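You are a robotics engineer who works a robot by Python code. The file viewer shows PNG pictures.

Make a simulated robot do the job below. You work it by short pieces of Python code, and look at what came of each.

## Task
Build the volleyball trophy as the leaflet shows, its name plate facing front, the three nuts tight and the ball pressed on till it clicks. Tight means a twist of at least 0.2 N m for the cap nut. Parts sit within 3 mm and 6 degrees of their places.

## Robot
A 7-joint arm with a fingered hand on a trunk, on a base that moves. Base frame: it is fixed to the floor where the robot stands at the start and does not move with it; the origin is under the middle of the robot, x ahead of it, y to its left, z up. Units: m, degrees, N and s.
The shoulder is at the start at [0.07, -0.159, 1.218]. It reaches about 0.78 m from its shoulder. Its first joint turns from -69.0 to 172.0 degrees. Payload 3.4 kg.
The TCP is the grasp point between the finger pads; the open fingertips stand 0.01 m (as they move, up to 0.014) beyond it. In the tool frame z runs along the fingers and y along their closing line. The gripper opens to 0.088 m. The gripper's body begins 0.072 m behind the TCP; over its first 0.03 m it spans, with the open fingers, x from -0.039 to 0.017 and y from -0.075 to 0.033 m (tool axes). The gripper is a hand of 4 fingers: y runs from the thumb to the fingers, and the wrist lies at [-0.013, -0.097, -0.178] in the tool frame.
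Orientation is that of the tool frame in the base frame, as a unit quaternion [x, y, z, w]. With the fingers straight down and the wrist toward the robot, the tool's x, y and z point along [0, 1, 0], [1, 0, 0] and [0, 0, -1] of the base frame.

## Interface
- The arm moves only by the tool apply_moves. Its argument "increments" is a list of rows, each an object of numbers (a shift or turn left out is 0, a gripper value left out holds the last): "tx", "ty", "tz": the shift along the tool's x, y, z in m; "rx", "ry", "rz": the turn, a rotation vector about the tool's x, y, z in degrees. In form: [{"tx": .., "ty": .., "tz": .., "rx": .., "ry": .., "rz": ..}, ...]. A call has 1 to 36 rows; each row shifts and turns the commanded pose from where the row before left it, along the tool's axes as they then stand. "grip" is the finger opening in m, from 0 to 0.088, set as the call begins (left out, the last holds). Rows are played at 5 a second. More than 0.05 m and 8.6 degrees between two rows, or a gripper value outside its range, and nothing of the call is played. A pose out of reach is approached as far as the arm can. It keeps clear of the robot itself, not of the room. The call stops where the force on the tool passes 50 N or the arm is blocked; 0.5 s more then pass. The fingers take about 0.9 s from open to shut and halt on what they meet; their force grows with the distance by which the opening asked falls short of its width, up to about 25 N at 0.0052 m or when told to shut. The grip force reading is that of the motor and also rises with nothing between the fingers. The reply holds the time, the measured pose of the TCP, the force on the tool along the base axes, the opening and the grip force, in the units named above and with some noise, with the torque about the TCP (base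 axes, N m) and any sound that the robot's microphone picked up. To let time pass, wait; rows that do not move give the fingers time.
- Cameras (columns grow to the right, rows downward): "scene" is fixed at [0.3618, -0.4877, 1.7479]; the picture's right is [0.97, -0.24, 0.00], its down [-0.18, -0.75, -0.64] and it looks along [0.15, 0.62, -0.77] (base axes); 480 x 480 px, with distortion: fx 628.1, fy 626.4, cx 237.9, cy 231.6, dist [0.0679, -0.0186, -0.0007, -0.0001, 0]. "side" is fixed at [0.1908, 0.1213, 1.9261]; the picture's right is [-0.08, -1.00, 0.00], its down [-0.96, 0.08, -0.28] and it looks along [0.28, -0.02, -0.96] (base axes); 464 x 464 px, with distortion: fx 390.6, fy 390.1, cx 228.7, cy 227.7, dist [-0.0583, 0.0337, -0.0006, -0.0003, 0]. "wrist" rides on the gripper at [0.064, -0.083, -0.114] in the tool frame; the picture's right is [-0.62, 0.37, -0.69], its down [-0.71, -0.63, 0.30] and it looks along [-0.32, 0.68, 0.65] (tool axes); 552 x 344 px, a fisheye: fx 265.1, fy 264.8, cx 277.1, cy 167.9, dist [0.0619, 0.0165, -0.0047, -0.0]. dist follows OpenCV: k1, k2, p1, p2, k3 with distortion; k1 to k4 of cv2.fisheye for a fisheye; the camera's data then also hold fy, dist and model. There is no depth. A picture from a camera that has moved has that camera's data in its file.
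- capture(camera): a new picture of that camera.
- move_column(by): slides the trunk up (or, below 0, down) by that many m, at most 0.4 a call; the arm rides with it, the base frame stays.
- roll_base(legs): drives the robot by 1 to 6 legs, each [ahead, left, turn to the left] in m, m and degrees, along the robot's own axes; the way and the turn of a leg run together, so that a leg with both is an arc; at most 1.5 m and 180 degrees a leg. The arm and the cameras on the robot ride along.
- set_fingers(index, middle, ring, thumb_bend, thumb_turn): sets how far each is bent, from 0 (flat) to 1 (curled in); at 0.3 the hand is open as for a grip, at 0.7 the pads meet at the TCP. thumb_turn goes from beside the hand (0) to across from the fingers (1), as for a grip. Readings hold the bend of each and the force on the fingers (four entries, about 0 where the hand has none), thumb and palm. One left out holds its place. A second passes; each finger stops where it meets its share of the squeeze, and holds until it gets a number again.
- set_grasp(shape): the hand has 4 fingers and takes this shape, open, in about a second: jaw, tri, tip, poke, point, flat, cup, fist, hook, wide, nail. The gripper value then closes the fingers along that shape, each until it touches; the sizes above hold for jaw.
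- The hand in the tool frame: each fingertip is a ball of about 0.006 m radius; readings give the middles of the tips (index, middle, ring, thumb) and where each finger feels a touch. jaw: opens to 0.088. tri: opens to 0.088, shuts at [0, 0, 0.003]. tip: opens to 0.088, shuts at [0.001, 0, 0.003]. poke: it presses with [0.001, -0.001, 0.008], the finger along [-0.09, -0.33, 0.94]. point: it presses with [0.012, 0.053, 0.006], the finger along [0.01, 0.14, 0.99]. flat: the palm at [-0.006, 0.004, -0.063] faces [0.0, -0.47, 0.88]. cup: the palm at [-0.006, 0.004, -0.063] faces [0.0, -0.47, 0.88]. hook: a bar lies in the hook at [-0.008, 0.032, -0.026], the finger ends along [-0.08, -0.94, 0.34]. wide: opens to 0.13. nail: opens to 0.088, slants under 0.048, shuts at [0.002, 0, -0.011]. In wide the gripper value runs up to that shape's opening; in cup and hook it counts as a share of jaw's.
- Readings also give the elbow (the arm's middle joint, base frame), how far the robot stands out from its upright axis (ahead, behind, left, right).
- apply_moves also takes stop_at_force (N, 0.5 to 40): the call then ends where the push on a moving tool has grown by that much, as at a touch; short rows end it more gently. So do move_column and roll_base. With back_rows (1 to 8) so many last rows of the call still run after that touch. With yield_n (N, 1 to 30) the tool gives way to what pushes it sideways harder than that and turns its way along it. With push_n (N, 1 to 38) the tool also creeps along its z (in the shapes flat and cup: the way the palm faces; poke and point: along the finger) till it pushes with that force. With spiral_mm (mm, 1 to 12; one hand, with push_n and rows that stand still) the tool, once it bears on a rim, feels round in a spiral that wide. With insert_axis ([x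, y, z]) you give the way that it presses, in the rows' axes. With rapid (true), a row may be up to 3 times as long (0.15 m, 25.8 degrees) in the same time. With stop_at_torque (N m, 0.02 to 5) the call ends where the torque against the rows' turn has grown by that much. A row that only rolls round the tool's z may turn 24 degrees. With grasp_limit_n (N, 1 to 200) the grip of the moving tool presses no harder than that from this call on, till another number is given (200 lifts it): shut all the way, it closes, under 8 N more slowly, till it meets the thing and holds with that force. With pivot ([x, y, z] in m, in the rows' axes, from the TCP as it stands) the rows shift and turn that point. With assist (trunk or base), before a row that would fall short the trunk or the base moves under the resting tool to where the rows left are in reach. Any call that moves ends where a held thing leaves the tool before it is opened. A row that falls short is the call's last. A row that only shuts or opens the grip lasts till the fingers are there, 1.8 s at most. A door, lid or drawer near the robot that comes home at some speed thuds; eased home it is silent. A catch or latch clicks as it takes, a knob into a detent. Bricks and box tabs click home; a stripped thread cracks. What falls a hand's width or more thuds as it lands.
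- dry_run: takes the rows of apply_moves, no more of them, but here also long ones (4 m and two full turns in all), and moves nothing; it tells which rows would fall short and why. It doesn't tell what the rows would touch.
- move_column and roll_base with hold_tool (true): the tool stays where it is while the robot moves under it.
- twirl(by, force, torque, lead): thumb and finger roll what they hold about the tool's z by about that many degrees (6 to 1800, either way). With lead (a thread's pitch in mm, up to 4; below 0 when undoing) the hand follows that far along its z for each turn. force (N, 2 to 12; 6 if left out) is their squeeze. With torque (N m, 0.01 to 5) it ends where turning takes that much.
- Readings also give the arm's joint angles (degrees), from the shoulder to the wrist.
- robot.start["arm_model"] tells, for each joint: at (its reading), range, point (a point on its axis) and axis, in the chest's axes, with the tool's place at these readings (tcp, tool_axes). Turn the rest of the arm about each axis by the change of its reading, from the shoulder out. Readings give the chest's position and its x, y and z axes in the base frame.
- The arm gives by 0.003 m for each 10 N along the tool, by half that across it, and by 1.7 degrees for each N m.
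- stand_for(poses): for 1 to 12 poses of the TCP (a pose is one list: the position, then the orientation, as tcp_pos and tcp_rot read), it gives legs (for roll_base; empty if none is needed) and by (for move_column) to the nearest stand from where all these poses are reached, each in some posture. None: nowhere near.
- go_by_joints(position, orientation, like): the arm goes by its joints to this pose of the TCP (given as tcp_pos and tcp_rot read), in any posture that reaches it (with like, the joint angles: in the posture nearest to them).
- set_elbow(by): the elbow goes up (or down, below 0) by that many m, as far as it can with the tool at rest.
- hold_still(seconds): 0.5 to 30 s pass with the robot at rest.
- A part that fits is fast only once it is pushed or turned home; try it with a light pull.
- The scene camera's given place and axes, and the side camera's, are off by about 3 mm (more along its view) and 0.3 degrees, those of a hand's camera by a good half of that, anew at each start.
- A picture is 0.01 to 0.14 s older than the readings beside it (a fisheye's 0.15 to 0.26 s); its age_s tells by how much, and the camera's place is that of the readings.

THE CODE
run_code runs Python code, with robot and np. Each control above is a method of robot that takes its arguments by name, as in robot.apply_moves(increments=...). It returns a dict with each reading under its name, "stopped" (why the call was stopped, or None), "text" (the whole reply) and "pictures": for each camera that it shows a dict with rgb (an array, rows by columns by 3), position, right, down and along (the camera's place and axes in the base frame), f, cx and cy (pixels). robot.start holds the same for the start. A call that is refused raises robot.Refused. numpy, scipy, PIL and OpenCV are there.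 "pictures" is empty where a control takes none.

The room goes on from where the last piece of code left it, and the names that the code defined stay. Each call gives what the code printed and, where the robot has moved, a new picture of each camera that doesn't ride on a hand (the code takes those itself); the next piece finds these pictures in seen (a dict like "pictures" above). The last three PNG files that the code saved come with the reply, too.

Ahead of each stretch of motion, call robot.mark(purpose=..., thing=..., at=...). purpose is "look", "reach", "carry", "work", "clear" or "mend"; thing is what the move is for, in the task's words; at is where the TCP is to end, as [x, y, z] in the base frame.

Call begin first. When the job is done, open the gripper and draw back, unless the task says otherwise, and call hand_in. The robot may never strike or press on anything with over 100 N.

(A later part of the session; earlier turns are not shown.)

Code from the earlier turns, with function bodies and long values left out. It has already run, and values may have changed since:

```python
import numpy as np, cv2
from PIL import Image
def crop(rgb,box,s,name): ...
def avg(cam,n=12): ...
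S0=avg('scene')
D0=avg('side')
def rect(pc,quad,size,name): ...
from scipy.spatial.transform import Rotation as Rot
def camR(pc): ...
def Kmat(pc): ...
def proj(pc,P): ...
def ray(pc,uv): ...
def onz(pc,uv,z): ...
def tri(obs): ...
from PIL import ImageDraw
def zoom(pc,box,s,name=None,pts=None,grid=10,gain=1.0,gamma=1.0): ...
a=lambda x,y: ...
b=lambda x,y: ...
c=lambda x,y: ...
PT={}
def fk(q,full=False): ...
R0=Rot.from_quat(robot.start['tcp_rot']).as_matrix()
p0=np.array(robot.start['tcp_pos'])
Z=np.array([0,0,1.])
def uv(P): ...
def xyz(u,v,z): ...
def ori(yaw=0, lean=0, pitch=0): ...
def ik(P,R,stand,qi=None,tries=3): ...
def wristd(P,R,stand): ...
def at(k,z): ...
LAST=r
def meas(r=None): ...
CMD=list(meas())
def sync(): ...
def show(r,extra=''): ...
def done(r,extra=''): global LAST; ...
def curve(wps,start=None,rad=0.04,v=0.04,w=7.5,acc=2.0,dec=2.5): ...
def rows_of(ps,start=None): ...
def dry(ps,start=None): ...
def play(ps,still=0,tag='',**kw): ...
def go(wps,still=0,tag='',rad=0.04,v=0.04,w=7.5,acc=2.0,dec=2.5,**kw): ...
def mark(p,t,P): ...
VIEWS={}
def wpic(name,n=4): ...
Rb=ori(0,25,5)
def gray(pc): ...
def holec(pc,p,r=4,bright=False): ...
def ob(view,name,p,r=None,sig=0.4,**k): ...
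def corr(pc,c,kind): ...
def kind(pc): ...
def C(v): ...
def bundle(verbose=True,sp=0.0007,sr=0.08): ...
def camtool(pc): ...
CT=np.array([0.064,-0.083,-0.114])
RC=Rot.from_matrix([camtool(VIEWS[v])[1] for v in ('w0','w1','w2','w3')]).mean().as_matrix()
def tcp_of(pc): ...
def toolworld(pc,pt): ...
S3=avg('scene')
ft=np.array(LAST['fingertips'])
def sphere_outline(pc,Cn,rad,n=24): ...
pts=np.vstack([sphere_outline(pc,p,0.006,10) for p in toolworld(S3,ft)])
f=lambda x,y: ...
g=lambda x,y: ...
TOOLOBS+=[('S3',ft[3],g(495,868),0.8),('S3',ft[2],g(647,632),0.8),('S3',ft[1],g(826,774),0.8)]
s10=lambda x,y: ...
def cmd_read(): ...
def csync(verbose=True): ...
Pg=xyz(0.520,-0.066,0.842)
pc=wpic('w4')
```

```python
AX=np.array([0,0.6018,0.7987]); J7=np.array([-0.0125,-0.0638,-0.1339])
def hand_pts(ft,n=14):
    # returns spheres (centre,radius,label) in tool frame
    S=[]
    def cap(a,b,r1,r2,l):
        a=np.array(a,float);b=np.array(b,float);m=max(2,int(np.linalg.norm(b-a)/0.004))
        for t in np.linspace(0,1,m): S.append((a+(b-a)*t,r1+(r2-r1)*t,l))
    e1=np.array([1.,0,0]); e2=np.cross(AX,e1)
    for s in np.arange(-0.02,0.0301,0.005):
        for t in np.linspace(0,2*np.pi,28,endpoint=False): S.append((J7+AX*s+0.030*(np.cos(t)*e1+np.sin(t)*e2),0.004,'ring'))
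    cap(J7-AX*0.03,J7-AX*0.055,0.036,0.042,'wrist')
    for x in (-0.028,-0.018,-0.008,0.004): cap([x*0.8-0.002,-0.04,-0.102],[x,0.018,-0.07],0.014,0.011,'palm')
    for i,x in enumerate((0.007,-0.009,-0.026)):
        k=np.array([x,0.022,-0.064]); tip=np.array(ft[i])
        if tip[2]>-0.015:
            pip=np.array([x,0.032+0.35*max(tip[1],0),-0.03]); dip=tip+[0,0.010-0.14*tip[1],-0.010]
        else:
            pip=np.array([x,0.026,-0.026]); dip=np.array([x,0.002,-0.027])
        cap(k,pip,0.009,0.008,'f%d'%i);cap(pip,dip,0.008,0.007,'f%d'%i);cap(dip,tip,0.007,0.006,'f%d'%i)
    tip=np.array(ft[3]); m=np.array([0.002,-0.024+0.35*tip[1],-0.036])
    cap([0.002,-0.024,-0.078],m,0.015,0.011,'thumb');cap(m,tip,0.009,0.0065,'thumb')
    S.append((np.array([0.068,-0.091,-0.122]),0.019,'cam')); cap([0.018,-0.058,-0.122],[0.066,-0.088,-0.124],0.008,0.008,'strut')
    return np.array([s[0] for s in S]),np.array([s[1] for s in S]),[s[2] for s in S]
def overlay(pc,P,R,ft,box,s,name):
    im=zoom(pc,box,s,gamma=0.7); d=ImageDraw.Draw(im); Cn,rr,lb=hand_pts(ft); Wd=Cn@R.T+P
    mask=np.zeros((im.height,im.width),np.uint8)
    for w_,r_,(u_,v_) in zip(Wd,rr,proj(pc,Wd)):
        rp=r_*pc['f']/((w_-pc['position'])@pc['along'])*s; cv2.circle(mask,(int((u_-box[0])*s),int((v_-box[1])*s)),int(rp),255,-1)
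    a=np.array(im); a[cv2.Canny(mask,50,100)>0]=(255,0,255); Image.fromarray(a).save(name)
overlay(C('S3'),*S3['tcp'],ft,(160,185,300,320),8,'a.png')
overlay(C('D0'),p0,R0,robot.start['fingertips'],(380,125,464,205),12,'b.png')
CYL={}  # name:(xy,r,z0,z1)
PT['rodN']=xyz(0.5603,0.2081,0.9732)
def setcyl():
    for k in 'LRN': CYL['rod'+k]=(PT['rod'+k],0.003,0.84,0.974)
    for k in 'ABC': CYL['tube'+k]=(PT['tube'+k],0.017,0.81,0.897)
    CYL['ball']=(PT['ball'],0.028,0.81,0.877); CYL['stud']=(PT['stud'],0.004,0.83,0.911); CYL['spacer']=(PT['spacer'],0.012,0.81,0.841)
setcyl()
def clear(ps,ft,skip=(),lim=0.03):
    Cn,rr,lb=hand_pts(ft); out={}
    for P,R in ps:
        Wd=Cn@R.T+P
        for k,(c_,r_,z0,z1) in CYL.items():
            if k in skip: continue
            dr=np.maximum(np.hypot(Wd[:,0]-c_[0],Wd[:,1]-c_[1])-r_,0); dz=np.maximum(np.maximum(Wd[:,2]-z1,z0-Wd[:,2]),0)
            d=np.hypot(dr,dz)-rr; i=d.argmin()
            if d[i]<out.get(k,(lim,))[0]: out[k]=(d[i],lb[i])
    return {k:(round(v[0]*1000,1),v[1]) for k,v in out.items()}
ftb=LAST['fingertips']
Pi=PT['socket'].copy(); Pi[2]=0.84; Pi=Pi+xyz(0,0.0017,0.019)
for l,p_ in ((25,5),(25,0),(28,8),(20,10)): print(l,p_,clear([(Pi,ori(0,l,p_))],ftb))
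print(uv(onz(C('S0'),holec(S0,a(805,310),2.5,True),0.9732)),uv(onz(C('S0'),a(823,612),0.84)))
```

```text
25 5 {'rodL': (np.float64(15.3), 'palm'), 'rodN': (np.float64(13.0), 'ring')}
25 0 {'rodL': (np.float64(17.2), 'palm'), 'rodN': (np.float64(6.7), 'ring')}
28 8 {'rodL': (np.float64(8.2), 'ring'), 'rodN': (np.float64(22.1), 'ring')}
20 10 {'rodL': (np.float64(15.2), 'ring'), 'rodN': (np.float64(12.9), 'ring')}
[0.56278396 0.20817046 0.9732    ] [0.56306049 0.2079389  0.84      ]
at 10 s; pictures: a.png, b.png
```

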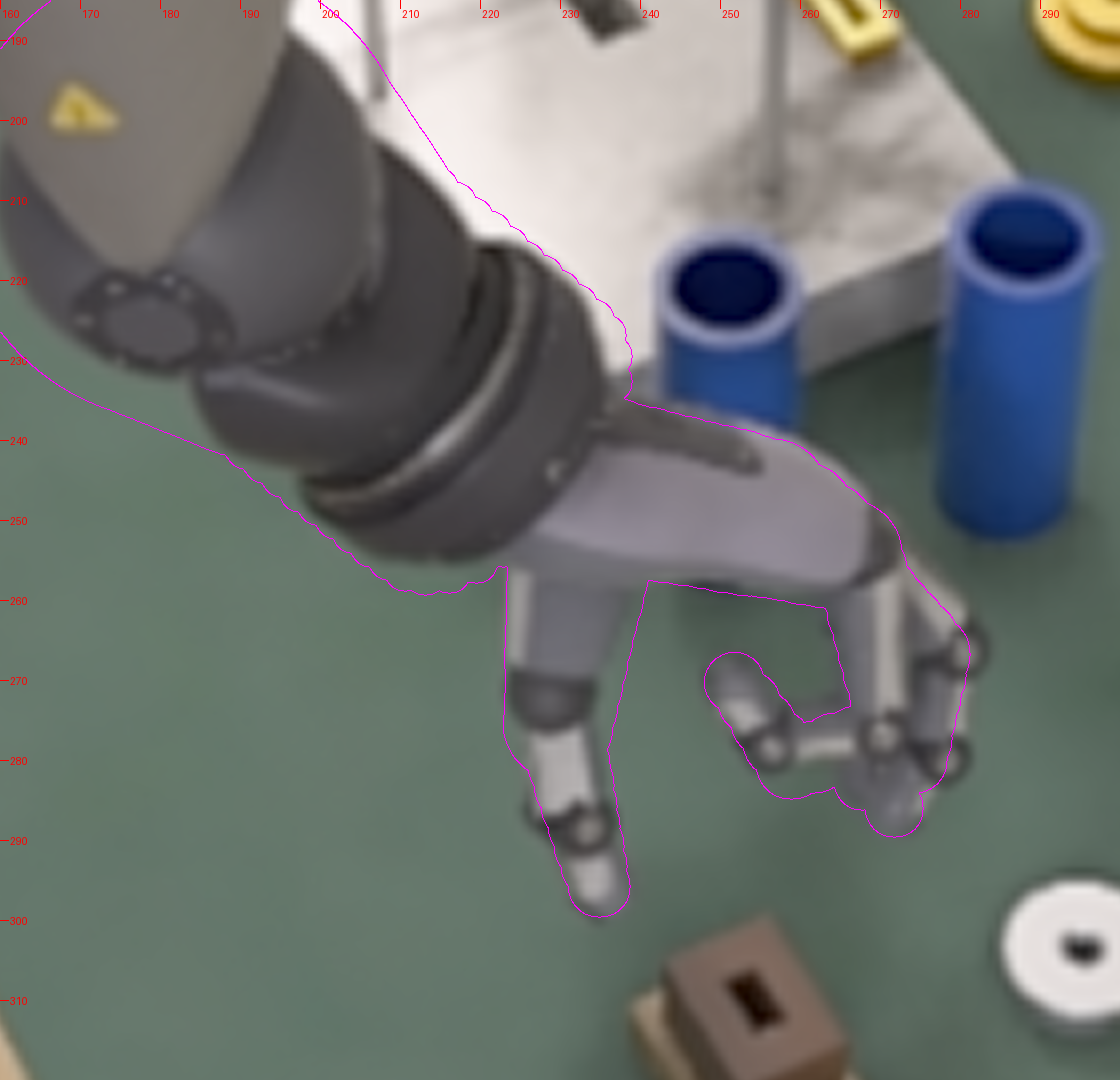

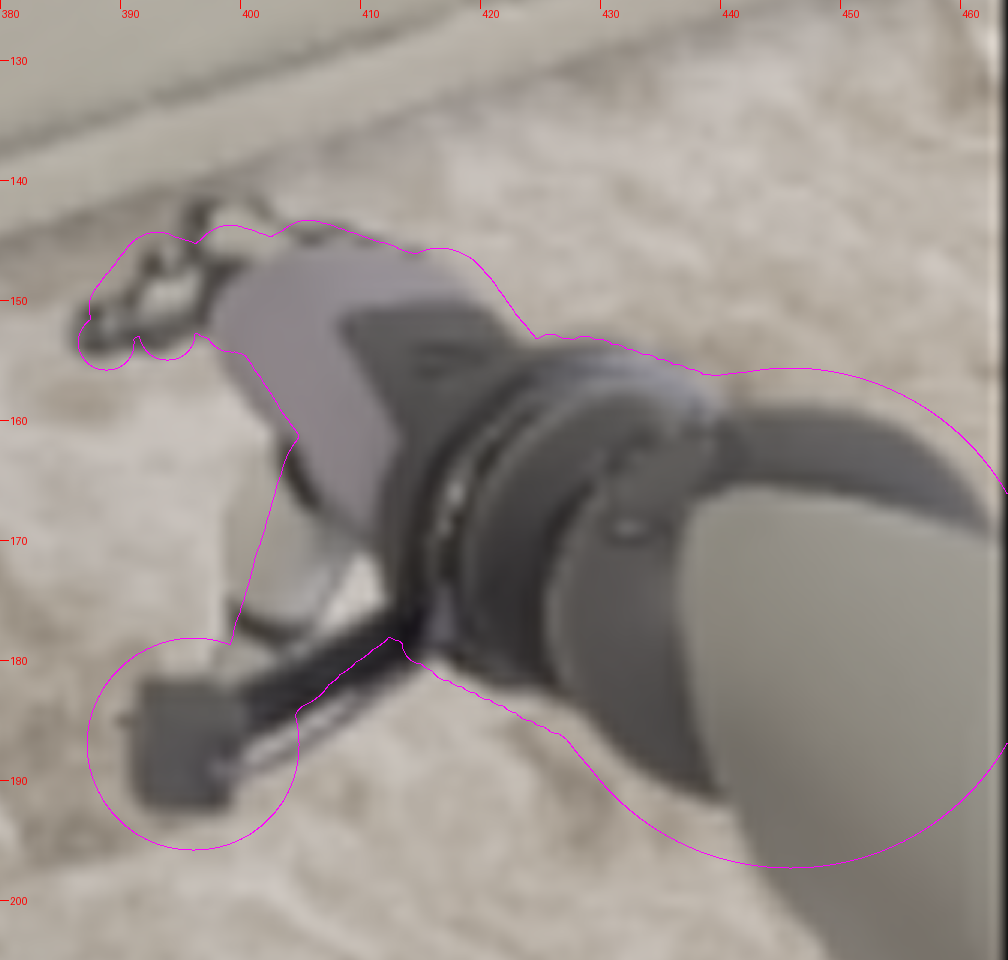

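```python
PT['rodN']=xyz(0.563,0.208,0.9732); setcyl()
_hp=hand_pts; HELD=[]
def hand_pts(ft):
    Cn,rr,lb=_hp(ft)
    if HELD: Cn=np.vstack([Cn]+[h[0] for h in HELD]); rr=np.r_[rr,[h[1] for h in HELD]]; lb=lb+['held']*len(HELD)
    return Cn,rr,lb
def hold_cyl(Pc,r,z0,z1,pose=None):
    P,R=pose or CMD; HELD.clear()
    for z in np.linspace(z0,z1,max(2,int((z1-z0)/0.006))):
        for t in np.linspace(0,2*np.pi,16,endpoint=False): HELD.append((R.T@(np.array([Pc[0]+r*np.cos(t),Pc[1]+r*np.sin(t),z])-P),0.001))
hold_cyl(xyz(0.52,-0.0677,0),0.021,0.812,0.847)
Pg=CMD[0].copy(); Rg=CMD[1].copy()
Pin=Pg+xyz(0.6258-0.520,0.2090+0.0677,0.840-0.8247)
pre=Pin+Z*0.028
ps=curve([(Pg+Z*0.02,Rg)],v=0.012,acc=1.5,dec=0.01)
ps+=curve([(Pg+Z*0.06,Rg),(xyz(0.56,0.03,1.025),Rg),(xyz(0.6258,0.2107,1.025),Rg),(pre,Rg)],start=ps[-1],rad=[0.03,0.06,0.035],acc=1.5,dec=4)
print(clear(ps,ftb)); t=dry(ps)
if 'every row' in t:
    mark('carry','dark block',Pin)
    play(ps,still=1)
    pc=wpic('w5'); S5=avg('scene',6)
    zoom(C('w5'),(0,0,460,344),3,'a.png',grid=20,pts=np.array(list(PT.values())))
    zoom(C(S5),(170,100,300,230),8,'b.png')
```

```text
{'rodR': (np.float64(21.3), 'held'), 'rodL': (np.float64(16.5), 'palm'), 'rodN': (np.float64(18.4), 'ring')}
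dry 19 every row is in reach
fingertips at the last pose, as now bent (base frame): [[0.574, 0.358, 0.878], [0.576, 0.345, 0.885], [0.558, 0.353, 0.941], [0.542, 0.347, 0.885]]
 t 13.8 uvz [0.5528 0.0097 0.9969] err mm [ -72.9 -200.9  111.4] deg [ 0.12  0.14 -0.28] F [ 0.3 -1.8 -0.7] T [0.04, 0.01, 0.0] w 0.0026 ff 0.0 [0.0, 0.0, 0.0, 0.0, 0.1, 0.1] q [154.1, 31.2, 12.6, 128.1, 70.6, 49.1, -103.6] stop stopped in row 10: the held thing left the tool; the commanded pose is now the measured one ["joints allow a turn about the tool's z of: [340.0, -30.0]", 'heard: thud', 'stopped in row 10: the held thing left the tool; the commanded pose is now the measured one']
at 14 s; pictures: scene, side, a.png, b.png
```

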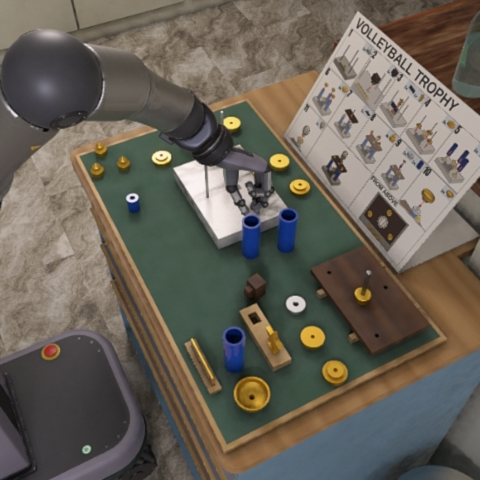

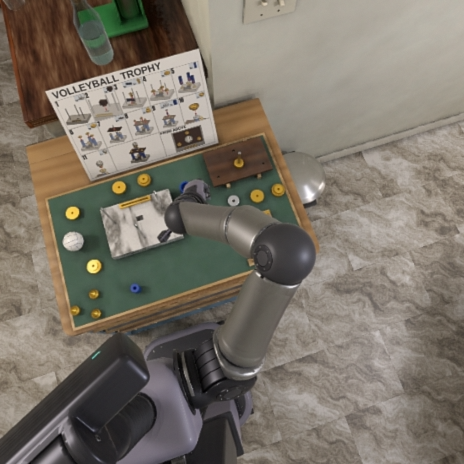

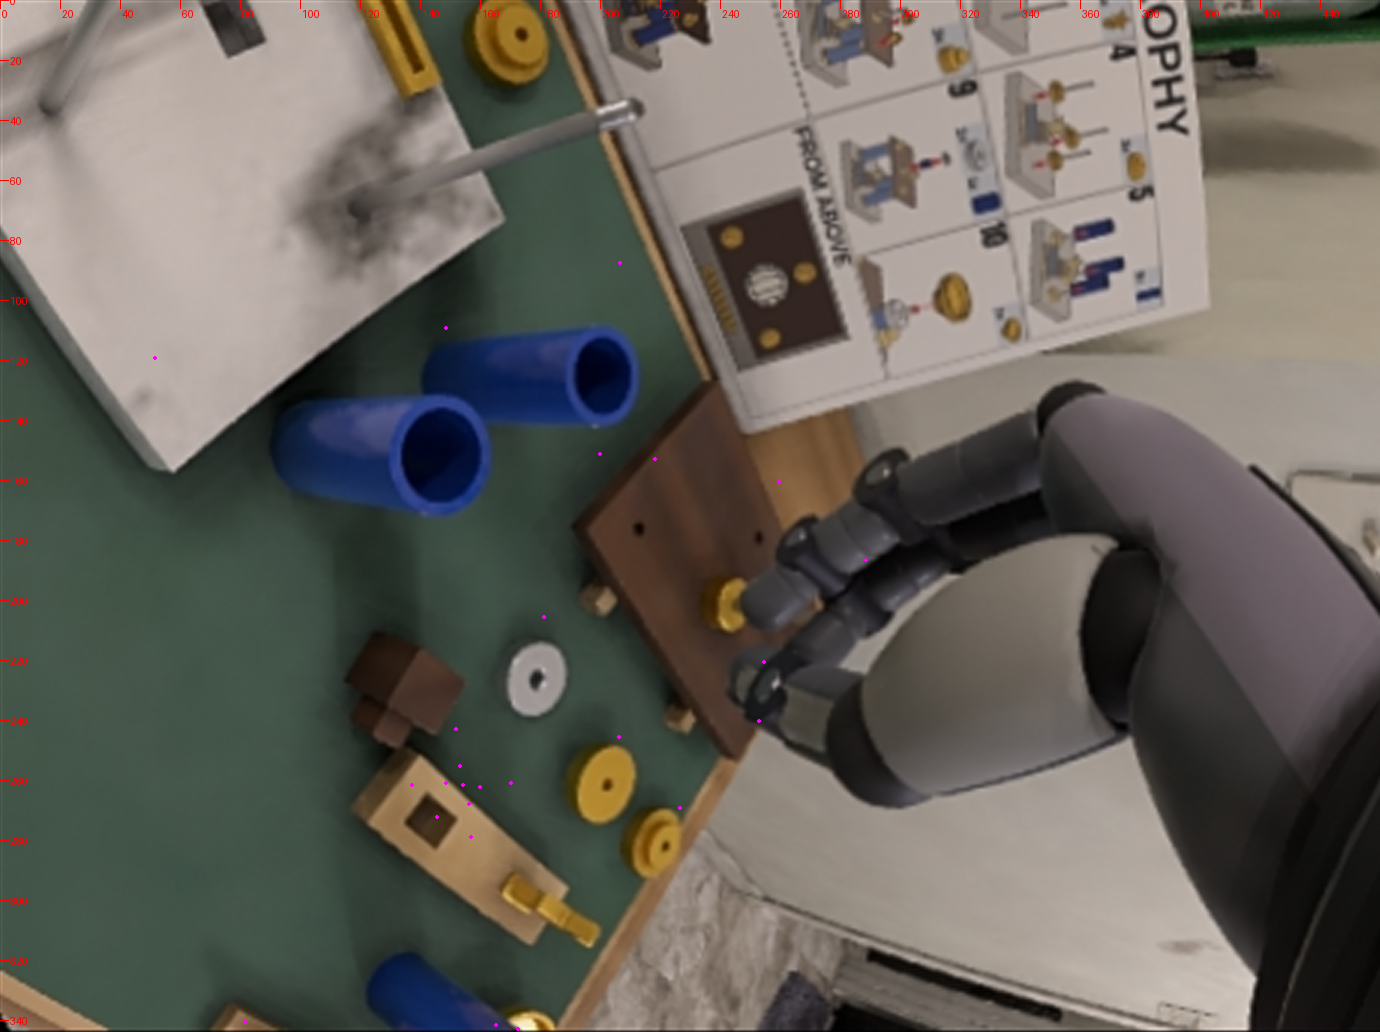

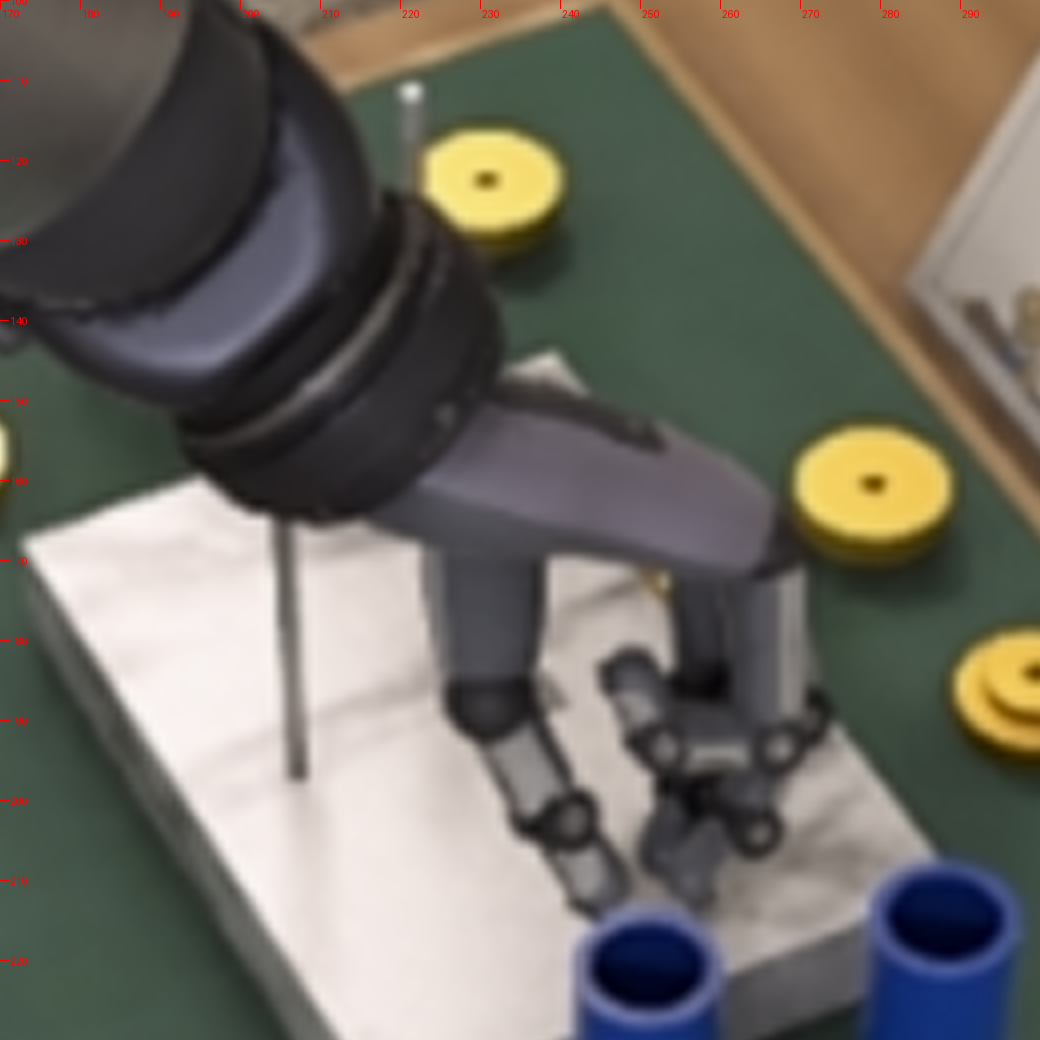

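```python
HELD.clear()
pc=wpic('w5b'); S5=avg('scene'); D5=avg('side',4); VIEWS['S5']=S5
print(pc['position'],VIEWS['w5']['position'],pc['age_s'])
zoom(C('w5b'),(0,0,460,344),3,'a.png',grid=20,pts=np.array(list(PT.values())))
zoom(C(S5),(230,265,290,335),15,'b.png',gamma=0.6,grid=5)
zoom(C('w5b'),(95,185,195,305),9,'c.png',gamma=0.6,grid=10)
```

```text
[0.4398 0.2297 1.0799] [0.4398 0.2297 1.0799] 0.238
at 14 s; pictures: a.png, b.png, c.png
```

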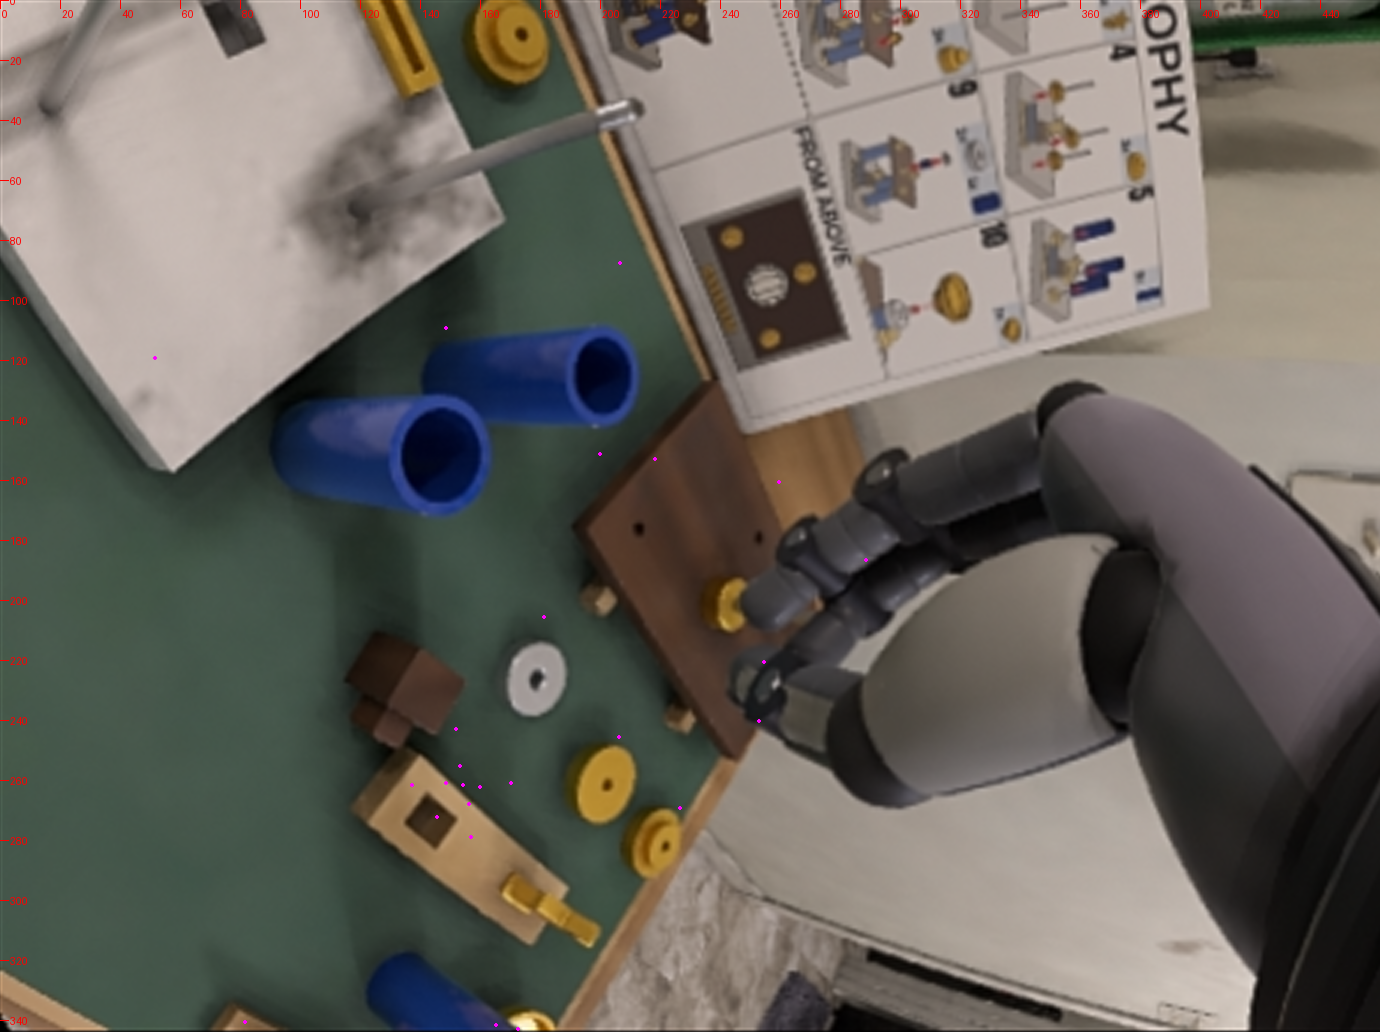

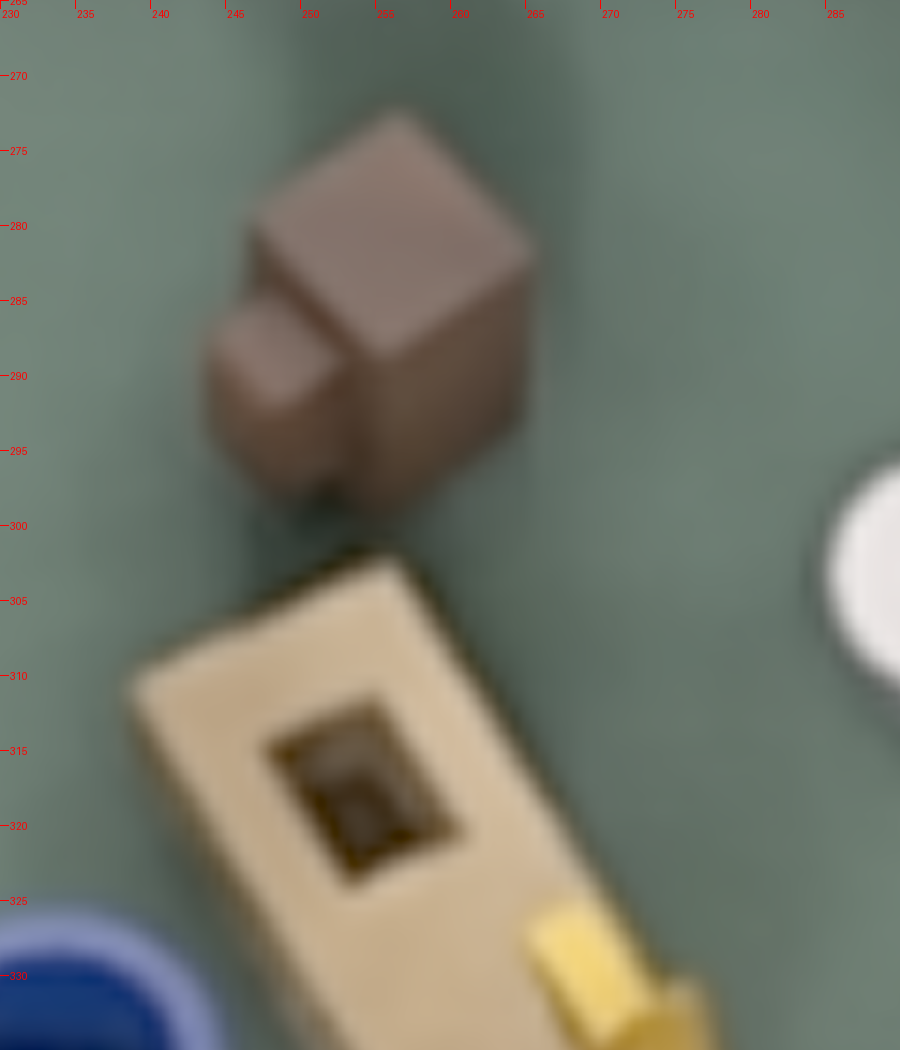

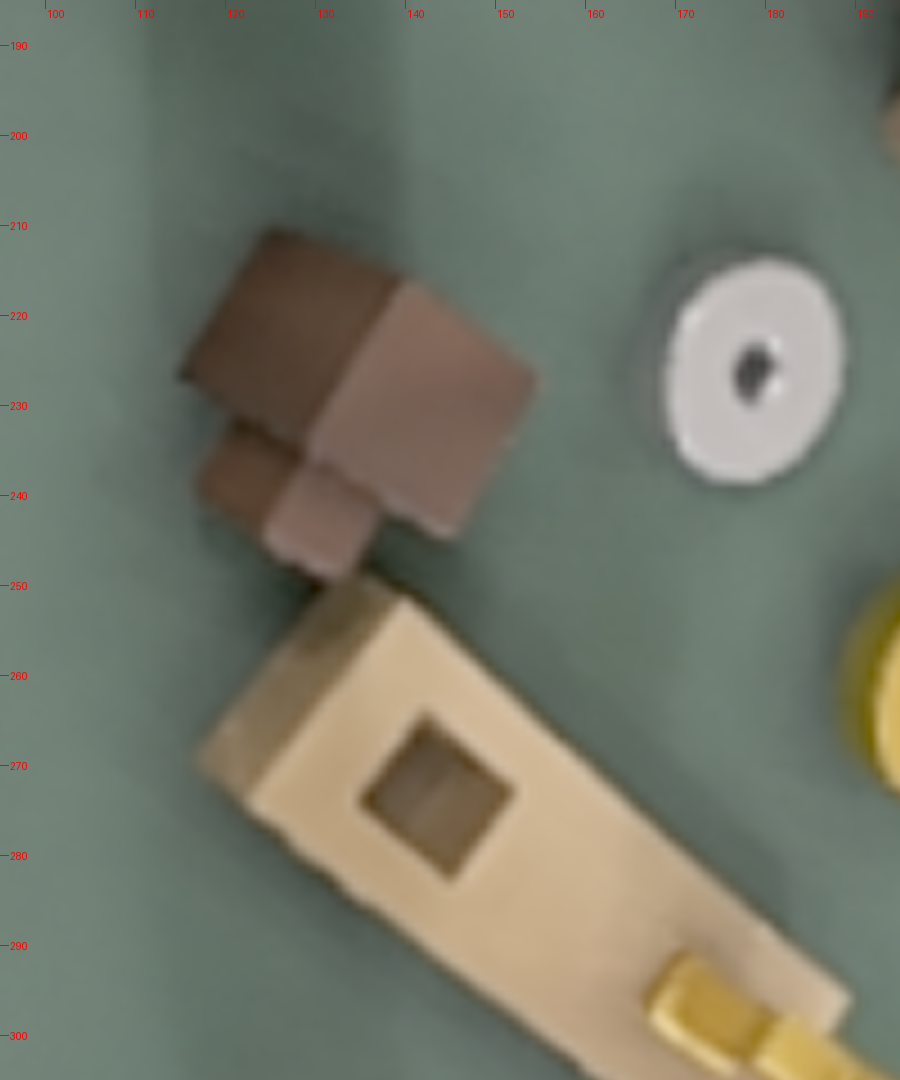

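```python
f=lambda x,y:(230+x/15,265+y/15)
cs=[f(250,218),f(398,104),f(540,250),f(385,362)]
ztop=0.809+0.0355
Pc=np.array([uv(onz(C('S5'),p,ztop)) for p in cs]); print(np.round(Pc,4),Pc.mean(0))
for i in range(4):
    d=Pc[(i+1)%4]-Pc[i]; print(np.linalg.norm(d),np.degrees(np.arctan2(d[1],d[0])))
print('mat z check',uv(onz(C('S5'),f(525,420),0.809)),uv(onz(C('S5'),f(375,520),0.809)))
ten=[f(204,345),f(268,294),f(345,358),f(275,412)]
print(np.round([uv(onz(C('S5'),p,ztop-0.009)) for p in ten],4))
hol=[f(260,745),f(375,688),f(468,835),f(350,892)]
print(np.round([uv(onz(C('S5'),p,0.8245)) for p in hol],4))
sk=[(229.6,183.9),(236.1,181.0),(241.4,188.2),(234.8,191.0)]
print(np.round([uv(onz(C('S0'),p,0.8395)) for p in sk],4))
st=(0.0397,0.2692,13.5,1.168)
Pb=xyz(*Pc.mean(0)); Pb[2]=0.83
ftc=[[0.0067,0.0312,0.0042],[-0.0077,0.0313,0.0035],[-0.0212,-0.0059,-0.0464],[0.0006,-0.0321,0.003]]
for l in (-20,-30,-35,-40,-45):
    R=ori(104,l,0); e,q=ik(Pb,R,st); print(l,round(e,2),np.round(q),clear([(Pb,R)],ftc))
for l,p_ in ((25,0),(28,0),(28,-3),(30,-3),(31,-3)): print(l,p_,clear([(Pi-Z*0.003,ori(0,l,p_))],ftb))
```

```text
[[ 0.5384 -0.0042  0.8445]
 [ 0.5615  0.0022  0.8445]
 [ 0.5663 -0.0237  0.8445]
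 [ 0.5428 -0.0293  0.8445]] [ 0.55224811 -0.01375046  0.8445    ]
0.023983309480692015 15.643419693560798
0.02636345867543435 -79.64032266000949
0.024091011788935232 -166.7143770111616
0.025385238360138153 99.9574581242689
mat z check [ 0.565724   -0.02346412  0.809     ] [ 0.54313585 -0.02773749  0.809     ]
[[ 0.5283 -0.0122  0.8355]
 [ 0.5382 -0.0093  0.8355]
 [ 0.542  -0.0214  0.8355]
 [ 0.5312 -0.0243  0.8355]]
[[ 0.5119 -0.0573  0.8245]
 [ 0.5272 -0.0566  0.8245]
 [ 0.5273 -0.0786  0.8245]
 [ 0.5119 -0.0791  0.8245]]
[[0.6182 0.2198 0.8395]
 [0.6333 0.221  0.8395]
 [0.6336 0.1986 0.8395]
 [0.6186 0.1978 0.8395]]
-20 0.0 [  92.   38.   37.   52.  -19.  -83. -111.] {'tubeA': (np.float64(22.4), 'f1')}
-30 0.0 [  84.   27.   30.   31.  -11.  -98. -110.] {'tubeA': (np.float64(19.5), 'f1')}
-35 0.21 [  74.   21.   31.   12.   -9. -110. -109.] {'tubeA': (np.float64(18.2), 'f1'), 'tubeB': (np.float64(28.3), 'palm'), 'stud': (np.float64(28.0), 'wrist')}
-40 0.83 [  74.   20.   28.   11.   -7. -110. -107.] {'tubeA': (np.float64(17.2), 'f1'), 'tubeB': (np.float64(25.3), 'palm'), 'stud': (np.float64(19.9), 'wrist')}
-45 1.47 [  74.   19.   26.   11.   -7. -111. -105.] {'tubeA': (np.float64(16.3), 'f1'), 'tubeB': (np.float64(22.8), 'palm'), 'stud': (np.float64(13.9), 'wrist')}
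25 0 {'rodL': (np.float64(17.2), 'palm'), 'rodN': (np.float64(6.0), 'ring')}
28 0 {'rodL': (np.float64(13.7), 'palm'), 'rodN': (np.float64(11.1), 'ring')}
28 -3 {'rodL': (np.float64(14.7), 'palm'), 'rodN': (np.float64(8.5), 'ring')}
30 -3 {'rodL': (np.float64(12.5), 'palm'), 'rodN': (np.float64(12.2), 'ring')}
31 -3 {'rodL': (np.float64(11.4), 'palm'), 'rodN': (np.float64(14.0), 'ring')}
at 14 s; pictures: none, as the robot has not moved
```

```python
csync()
R1=ori(102,-20,-2.5)
def tcp_for(Pc,R,off=(-0.0003,-0.0005,0.003)): return Pc-R@np.array(off)
Pg=tcp_for(xyz(0.5522,-0.0138,0.830),R1)
pre=Pg+Z*0.045
ps=curve([(pre+Z*0.05,ori(85,-10,0)),(pre,R1)],rad=0.03)
print(clear(ps,ftc)); t=dry(ps)
if 'every row' in t:
    mark('mend','dark block',Pg)
    play(ps,still=2,grip=0.044)
    pc=wpic('w6')
    zoom(C('w6'),(0,0,460,344),3,'a.png',grid=20,pts=np.array(list(PT.values())+[xyz(*p) for p in Pc]),gamma=0.75)
```

```text
csync [-0.2  2.6  0.5] [-0.33 -0.1   0.05] 0.001 20
{'tubeA': (np.float64(22.6), 'f1')}
dry 17 every row is in reach
fingertips at the last pose, as now bent (base frame): [[0.531, 0.119, 0.877], [0.543, 0.124, 0.872], [0.576, 0.124, 0.914], [0.543, 0.108, 0.875]]
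 t 18.4 uvz [ 0.553  -0.0138  0.8785] err mm [ 0.1 -0.5  0.6] deg [ 0.   -0.13 -0.2 ] F [-0.3 -0.9 -0.3] T [0.02, -0.01, -0.02] w 0.0431 ff 0.1 [0.0, 0.0, 0.0, 0.0, 0.0, 0.0] q [106.6, 18.3, -11.8, 58.8, 28.2, -87.0, -129.3] stop None ['mean force: [0.21, 0.09, -0.08]', "joints allow a turn about the tool's z of: [120.0, -60.0]"]
at 18 s; pictures: scene, side, a.png
```

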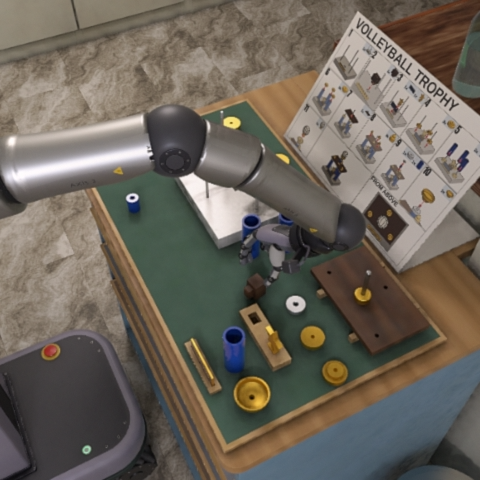

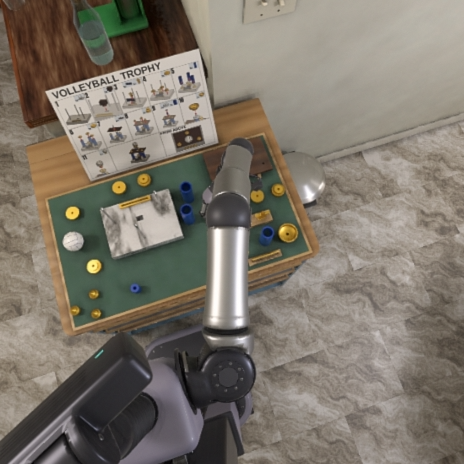

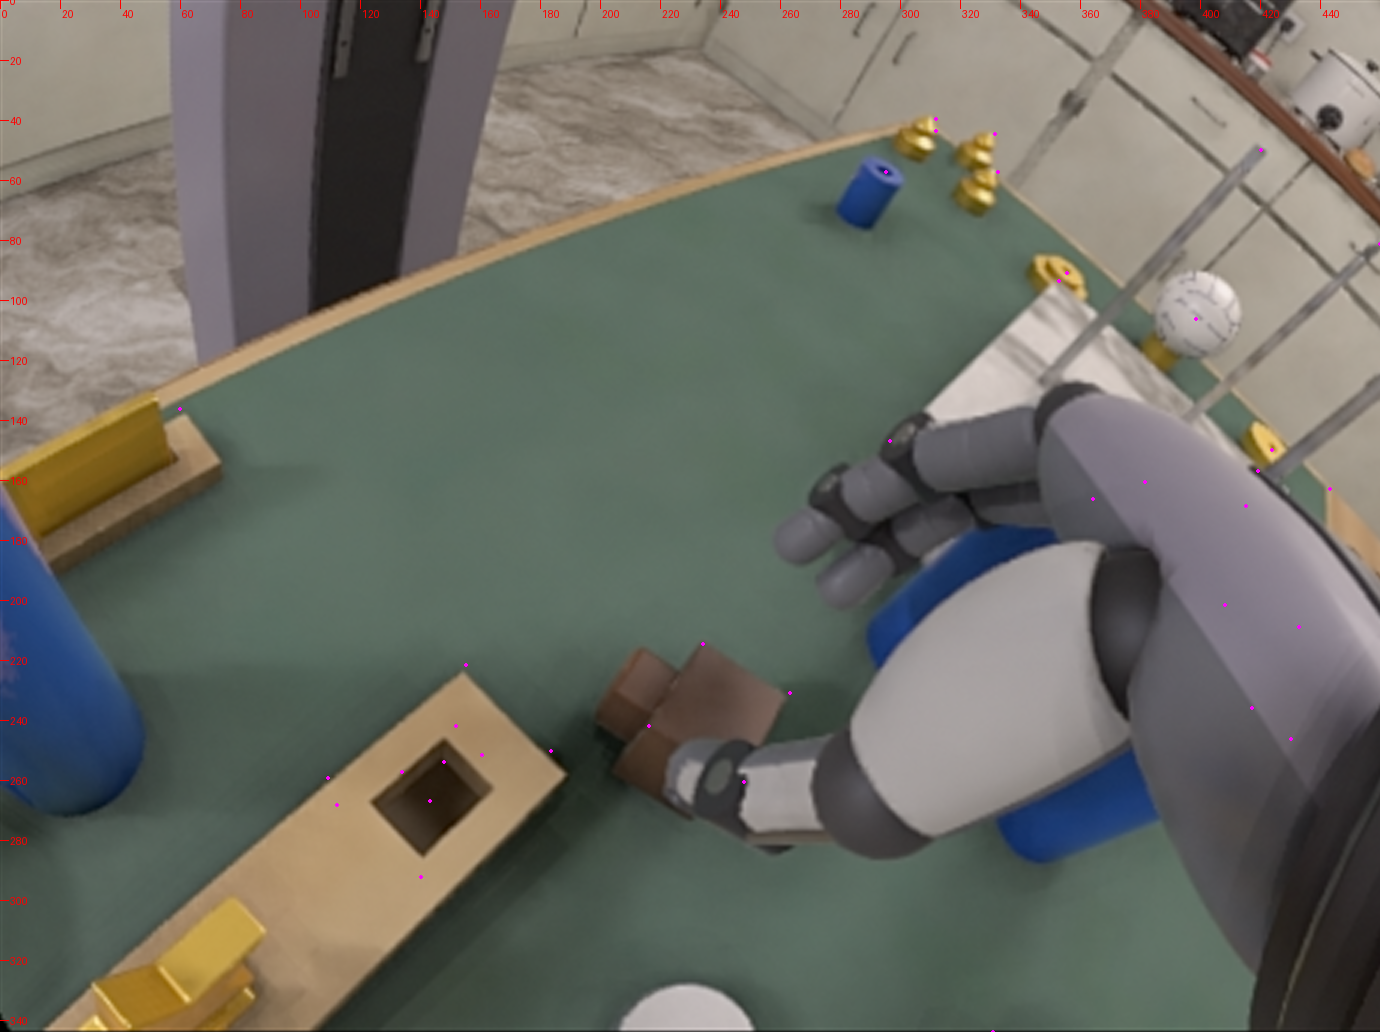

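```python
def touch(r=None):
    r=r or LAST; return [l for l in r['text'].split('\n') if l.startswith(('touch','fingertips'))]
def shut(n,grip=0.0):
    r=done(robot.apply_moves(increments=[dict(tx=0.0)],grip=grip,grasp_limit_n=n),'shut'); print(r['fingertips']); return r
go([(Pg,R1)],v=0.025)
shut(5)
pa=wpic('w7')
go([(Pg+Z*0.012,R1)],v=0.01,still=1); print(touch())
pb=wpic('w8')
im=Image.new('RGB',(1440,720)); im.paste(zoom(pa,(200,160,320,280),6,gamma=0.6),(0,0)); im.paste(zoom(pb,(200,160,320,280),6,gamma=0.6),(720,0)); im.save('a.png')
```

```text
t 19.8 uvz [ 0.5532 -0.0135  0.8314] err mm [ 0.4 -0.2 -1.5] deg [ 0.14 -0.01 -0.09] F [0.2 0.1 0.9] T [-0.04, 0.01, 0.0] w 0.0431 ff 0.1 [0.0, 0.1, 0.1, 0.0, 0.1, 0.0] q [97.8, 19.1, -9.0, 51.8, 28.8, -85.8, -129.5] stop None ["joints allow a turn about the tool's z of: [270.0, -30.0]"]
shut t 21.6 uvz [ 0.5532 -0.0135  0.8316] err mm [ 0.4 -0.2 -1.3] deg [ 0.   -0.13 -0.2 ] F [ 0.1 -0.2 -0.7] T [0.01, 0.0, 0.01] w 0.0189 ff 4.9 [3.8, 1.8, 0.0, 0.0, 5.6, 0.0] q [97.9, 19.1, -9.0, 51.8, 28.8, -85.8, -129.6] stop None ['mean force: [-0.09, 0.07, 0.15]', 'touch: [[0.0069, 0.0095, 0.0036], [-0.0073, 0.0106, 0.0021], -, [-0.0003, -0.0148, 0.0032]]', "joints allow a turn about the tool's z of: [270.0, -30.0]"]
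[[0.0072, 0.0139, 0.0041], [-0.0067, 0.0159, 0.0026], [-0.0209, -0.0055, -0.0502], [-0.0005, -0.0201, 0.0034]]
 t 22.8 uvz [ 0.5531 -0.013   0.8449] err mm [ 0.2  0.3 -0. ] deg [ 0.   -0.13 -0.2 ] F [ 0.8 -0.2 -0.2] T [0.03, -0.02, 0.0] w 0.0196 ff 4.5 [4.0, 1.7, 0.1, 0.0, 5.6, 0.0] q [100.6, 18.0, -11.6, 54.4, 30.4, -86.4, -130.4] stop None ['touch: [[0.0075, 0.0105, 0.0039], [-0.0076, 0.0108, 0.0025], -, [-0.0002, -0.0148, 0.0029]]', "joints allow a turn about the tool's z of: [130.0, -40.0]"]
['fingertips: [[0.0072, 0.0139, 0.0041], [-0.0067, 0.0159, 0.0026], [-0.0205, -0.0039, -0.0538], [-0.0005, -0.0201, 0.0034]]', 'touch: [[0.0075, 0.0105, 0.0039], [-0.0076, 0.0108, 0.0025], -, [-0.0002, -0.0148, 0.0029]]']
at 23 s; pictures: scene, side, a.png
```

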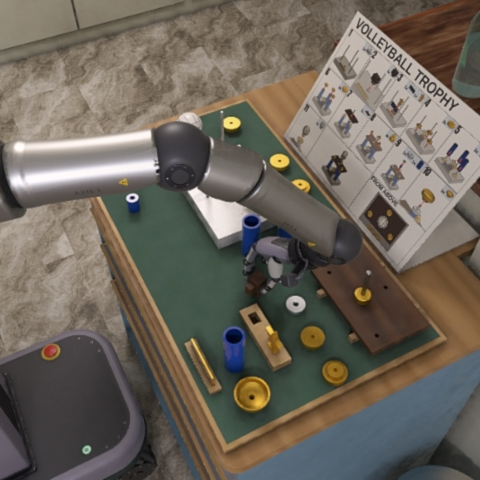

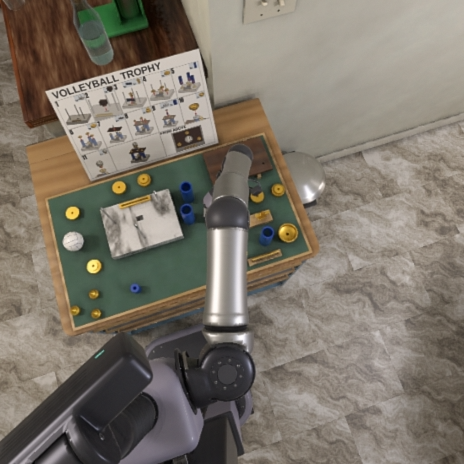

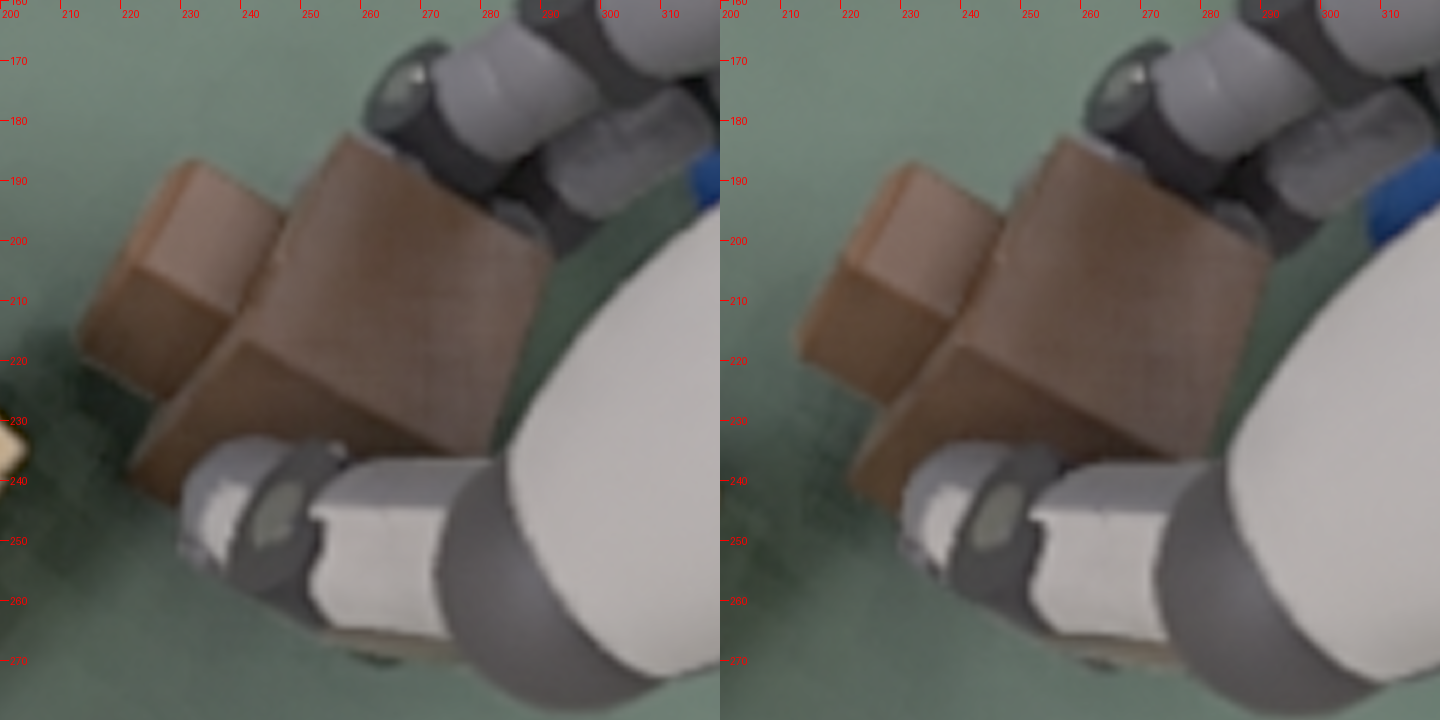

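```python
CYL['star']=(xyz(0.52,-0.122,0),0.022,0.82,0.88)
CYL['plate']=(xyz(0.405,-0.075,0),0.015,0.81,0.845)
R2=ori(0,-20,-2.5); Bc=xyz(0.475,0.14,0.830)
P2=tcp_for(Bc,R2)
hold_cyl(xyz(0.5522,-0.0138,0),0.022,0.821,0.857)
ps=curve([(xyz(0.51,0.0,0.853),ori(70,-20,-2.5)),(P2+Z*0.016,R2),(P2+Z*0.003,R2)],rad=[0.04,0.008])
print(clear(ps,LAST['fingertips'])); t=dry(ps)
if 'every row' in t:
    mark('mend','dark block',P2)
    play(ps,still=1); print(touch())
    pc=wpic('w9')
    im=Image.new('RGB',(1440,720)); im.paste(zoom(pb,(200,160,320,280),6,gamma=0.6),(0,0)); im.paste(zoom(pc,(200,160,320,280),6,gamma=0.6),(720,0)); im.save('a.png')
    zoom(C('w9'),(0,0,460,344),3,'b.png',grid=20,pts=np.array(list(PT.values())),gamma=0.75)
```

```text
{'tubeA': (np.float64(25.7), 'f1')}
dry 17 every row is in reach
fingertips at the last pose, as now bent (base frame): [[0.442, 0.257, 0.835], [0.447, 0.244, 0.831], [0.432, 0.207, 0.879], [0.41, 0.242, 0.832]]
 t 26.7 uvz [0.4748 0.1394 0.8354] err mm [-0.6  0.2 -0.5] deg [ 0.21 -0.06 -0.11] F [-0.8 -0.4 -1.1] T [0.0, 0.02, -0.02] w 0.0183 ff 5.3 [3.8, 1.8, 0.0, 0.0, 5.5, 0.1] q [120.8, 11.8, -1.6, 136.8, 157.3, -56.1, -165.6] stop None ['touch: [[0.0072, 0.0097, 0.0039], [-0.0074, 0.0113, 0.0027], -, [0.001, -0.0148, 0.0023]]', "joints allow a turn about the tool's z of: [0.0, -80.0]"]
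['fingertips: [[0.0072, 0.0139, 0.0041], [-0.0081, 0.0148, 0.003], [-0.0205, -0.0039, -0.0538], [-0.0005, -0.0201, 0.0034]]', 'touch: [[0.0072, 0.0097, 0.0039], [-0.0074, 0.0113, 0.0027], -, [0.001, -0.0148, 0.0023]]']
at 27 s; pictures: scene, side, a.png, b.png
```

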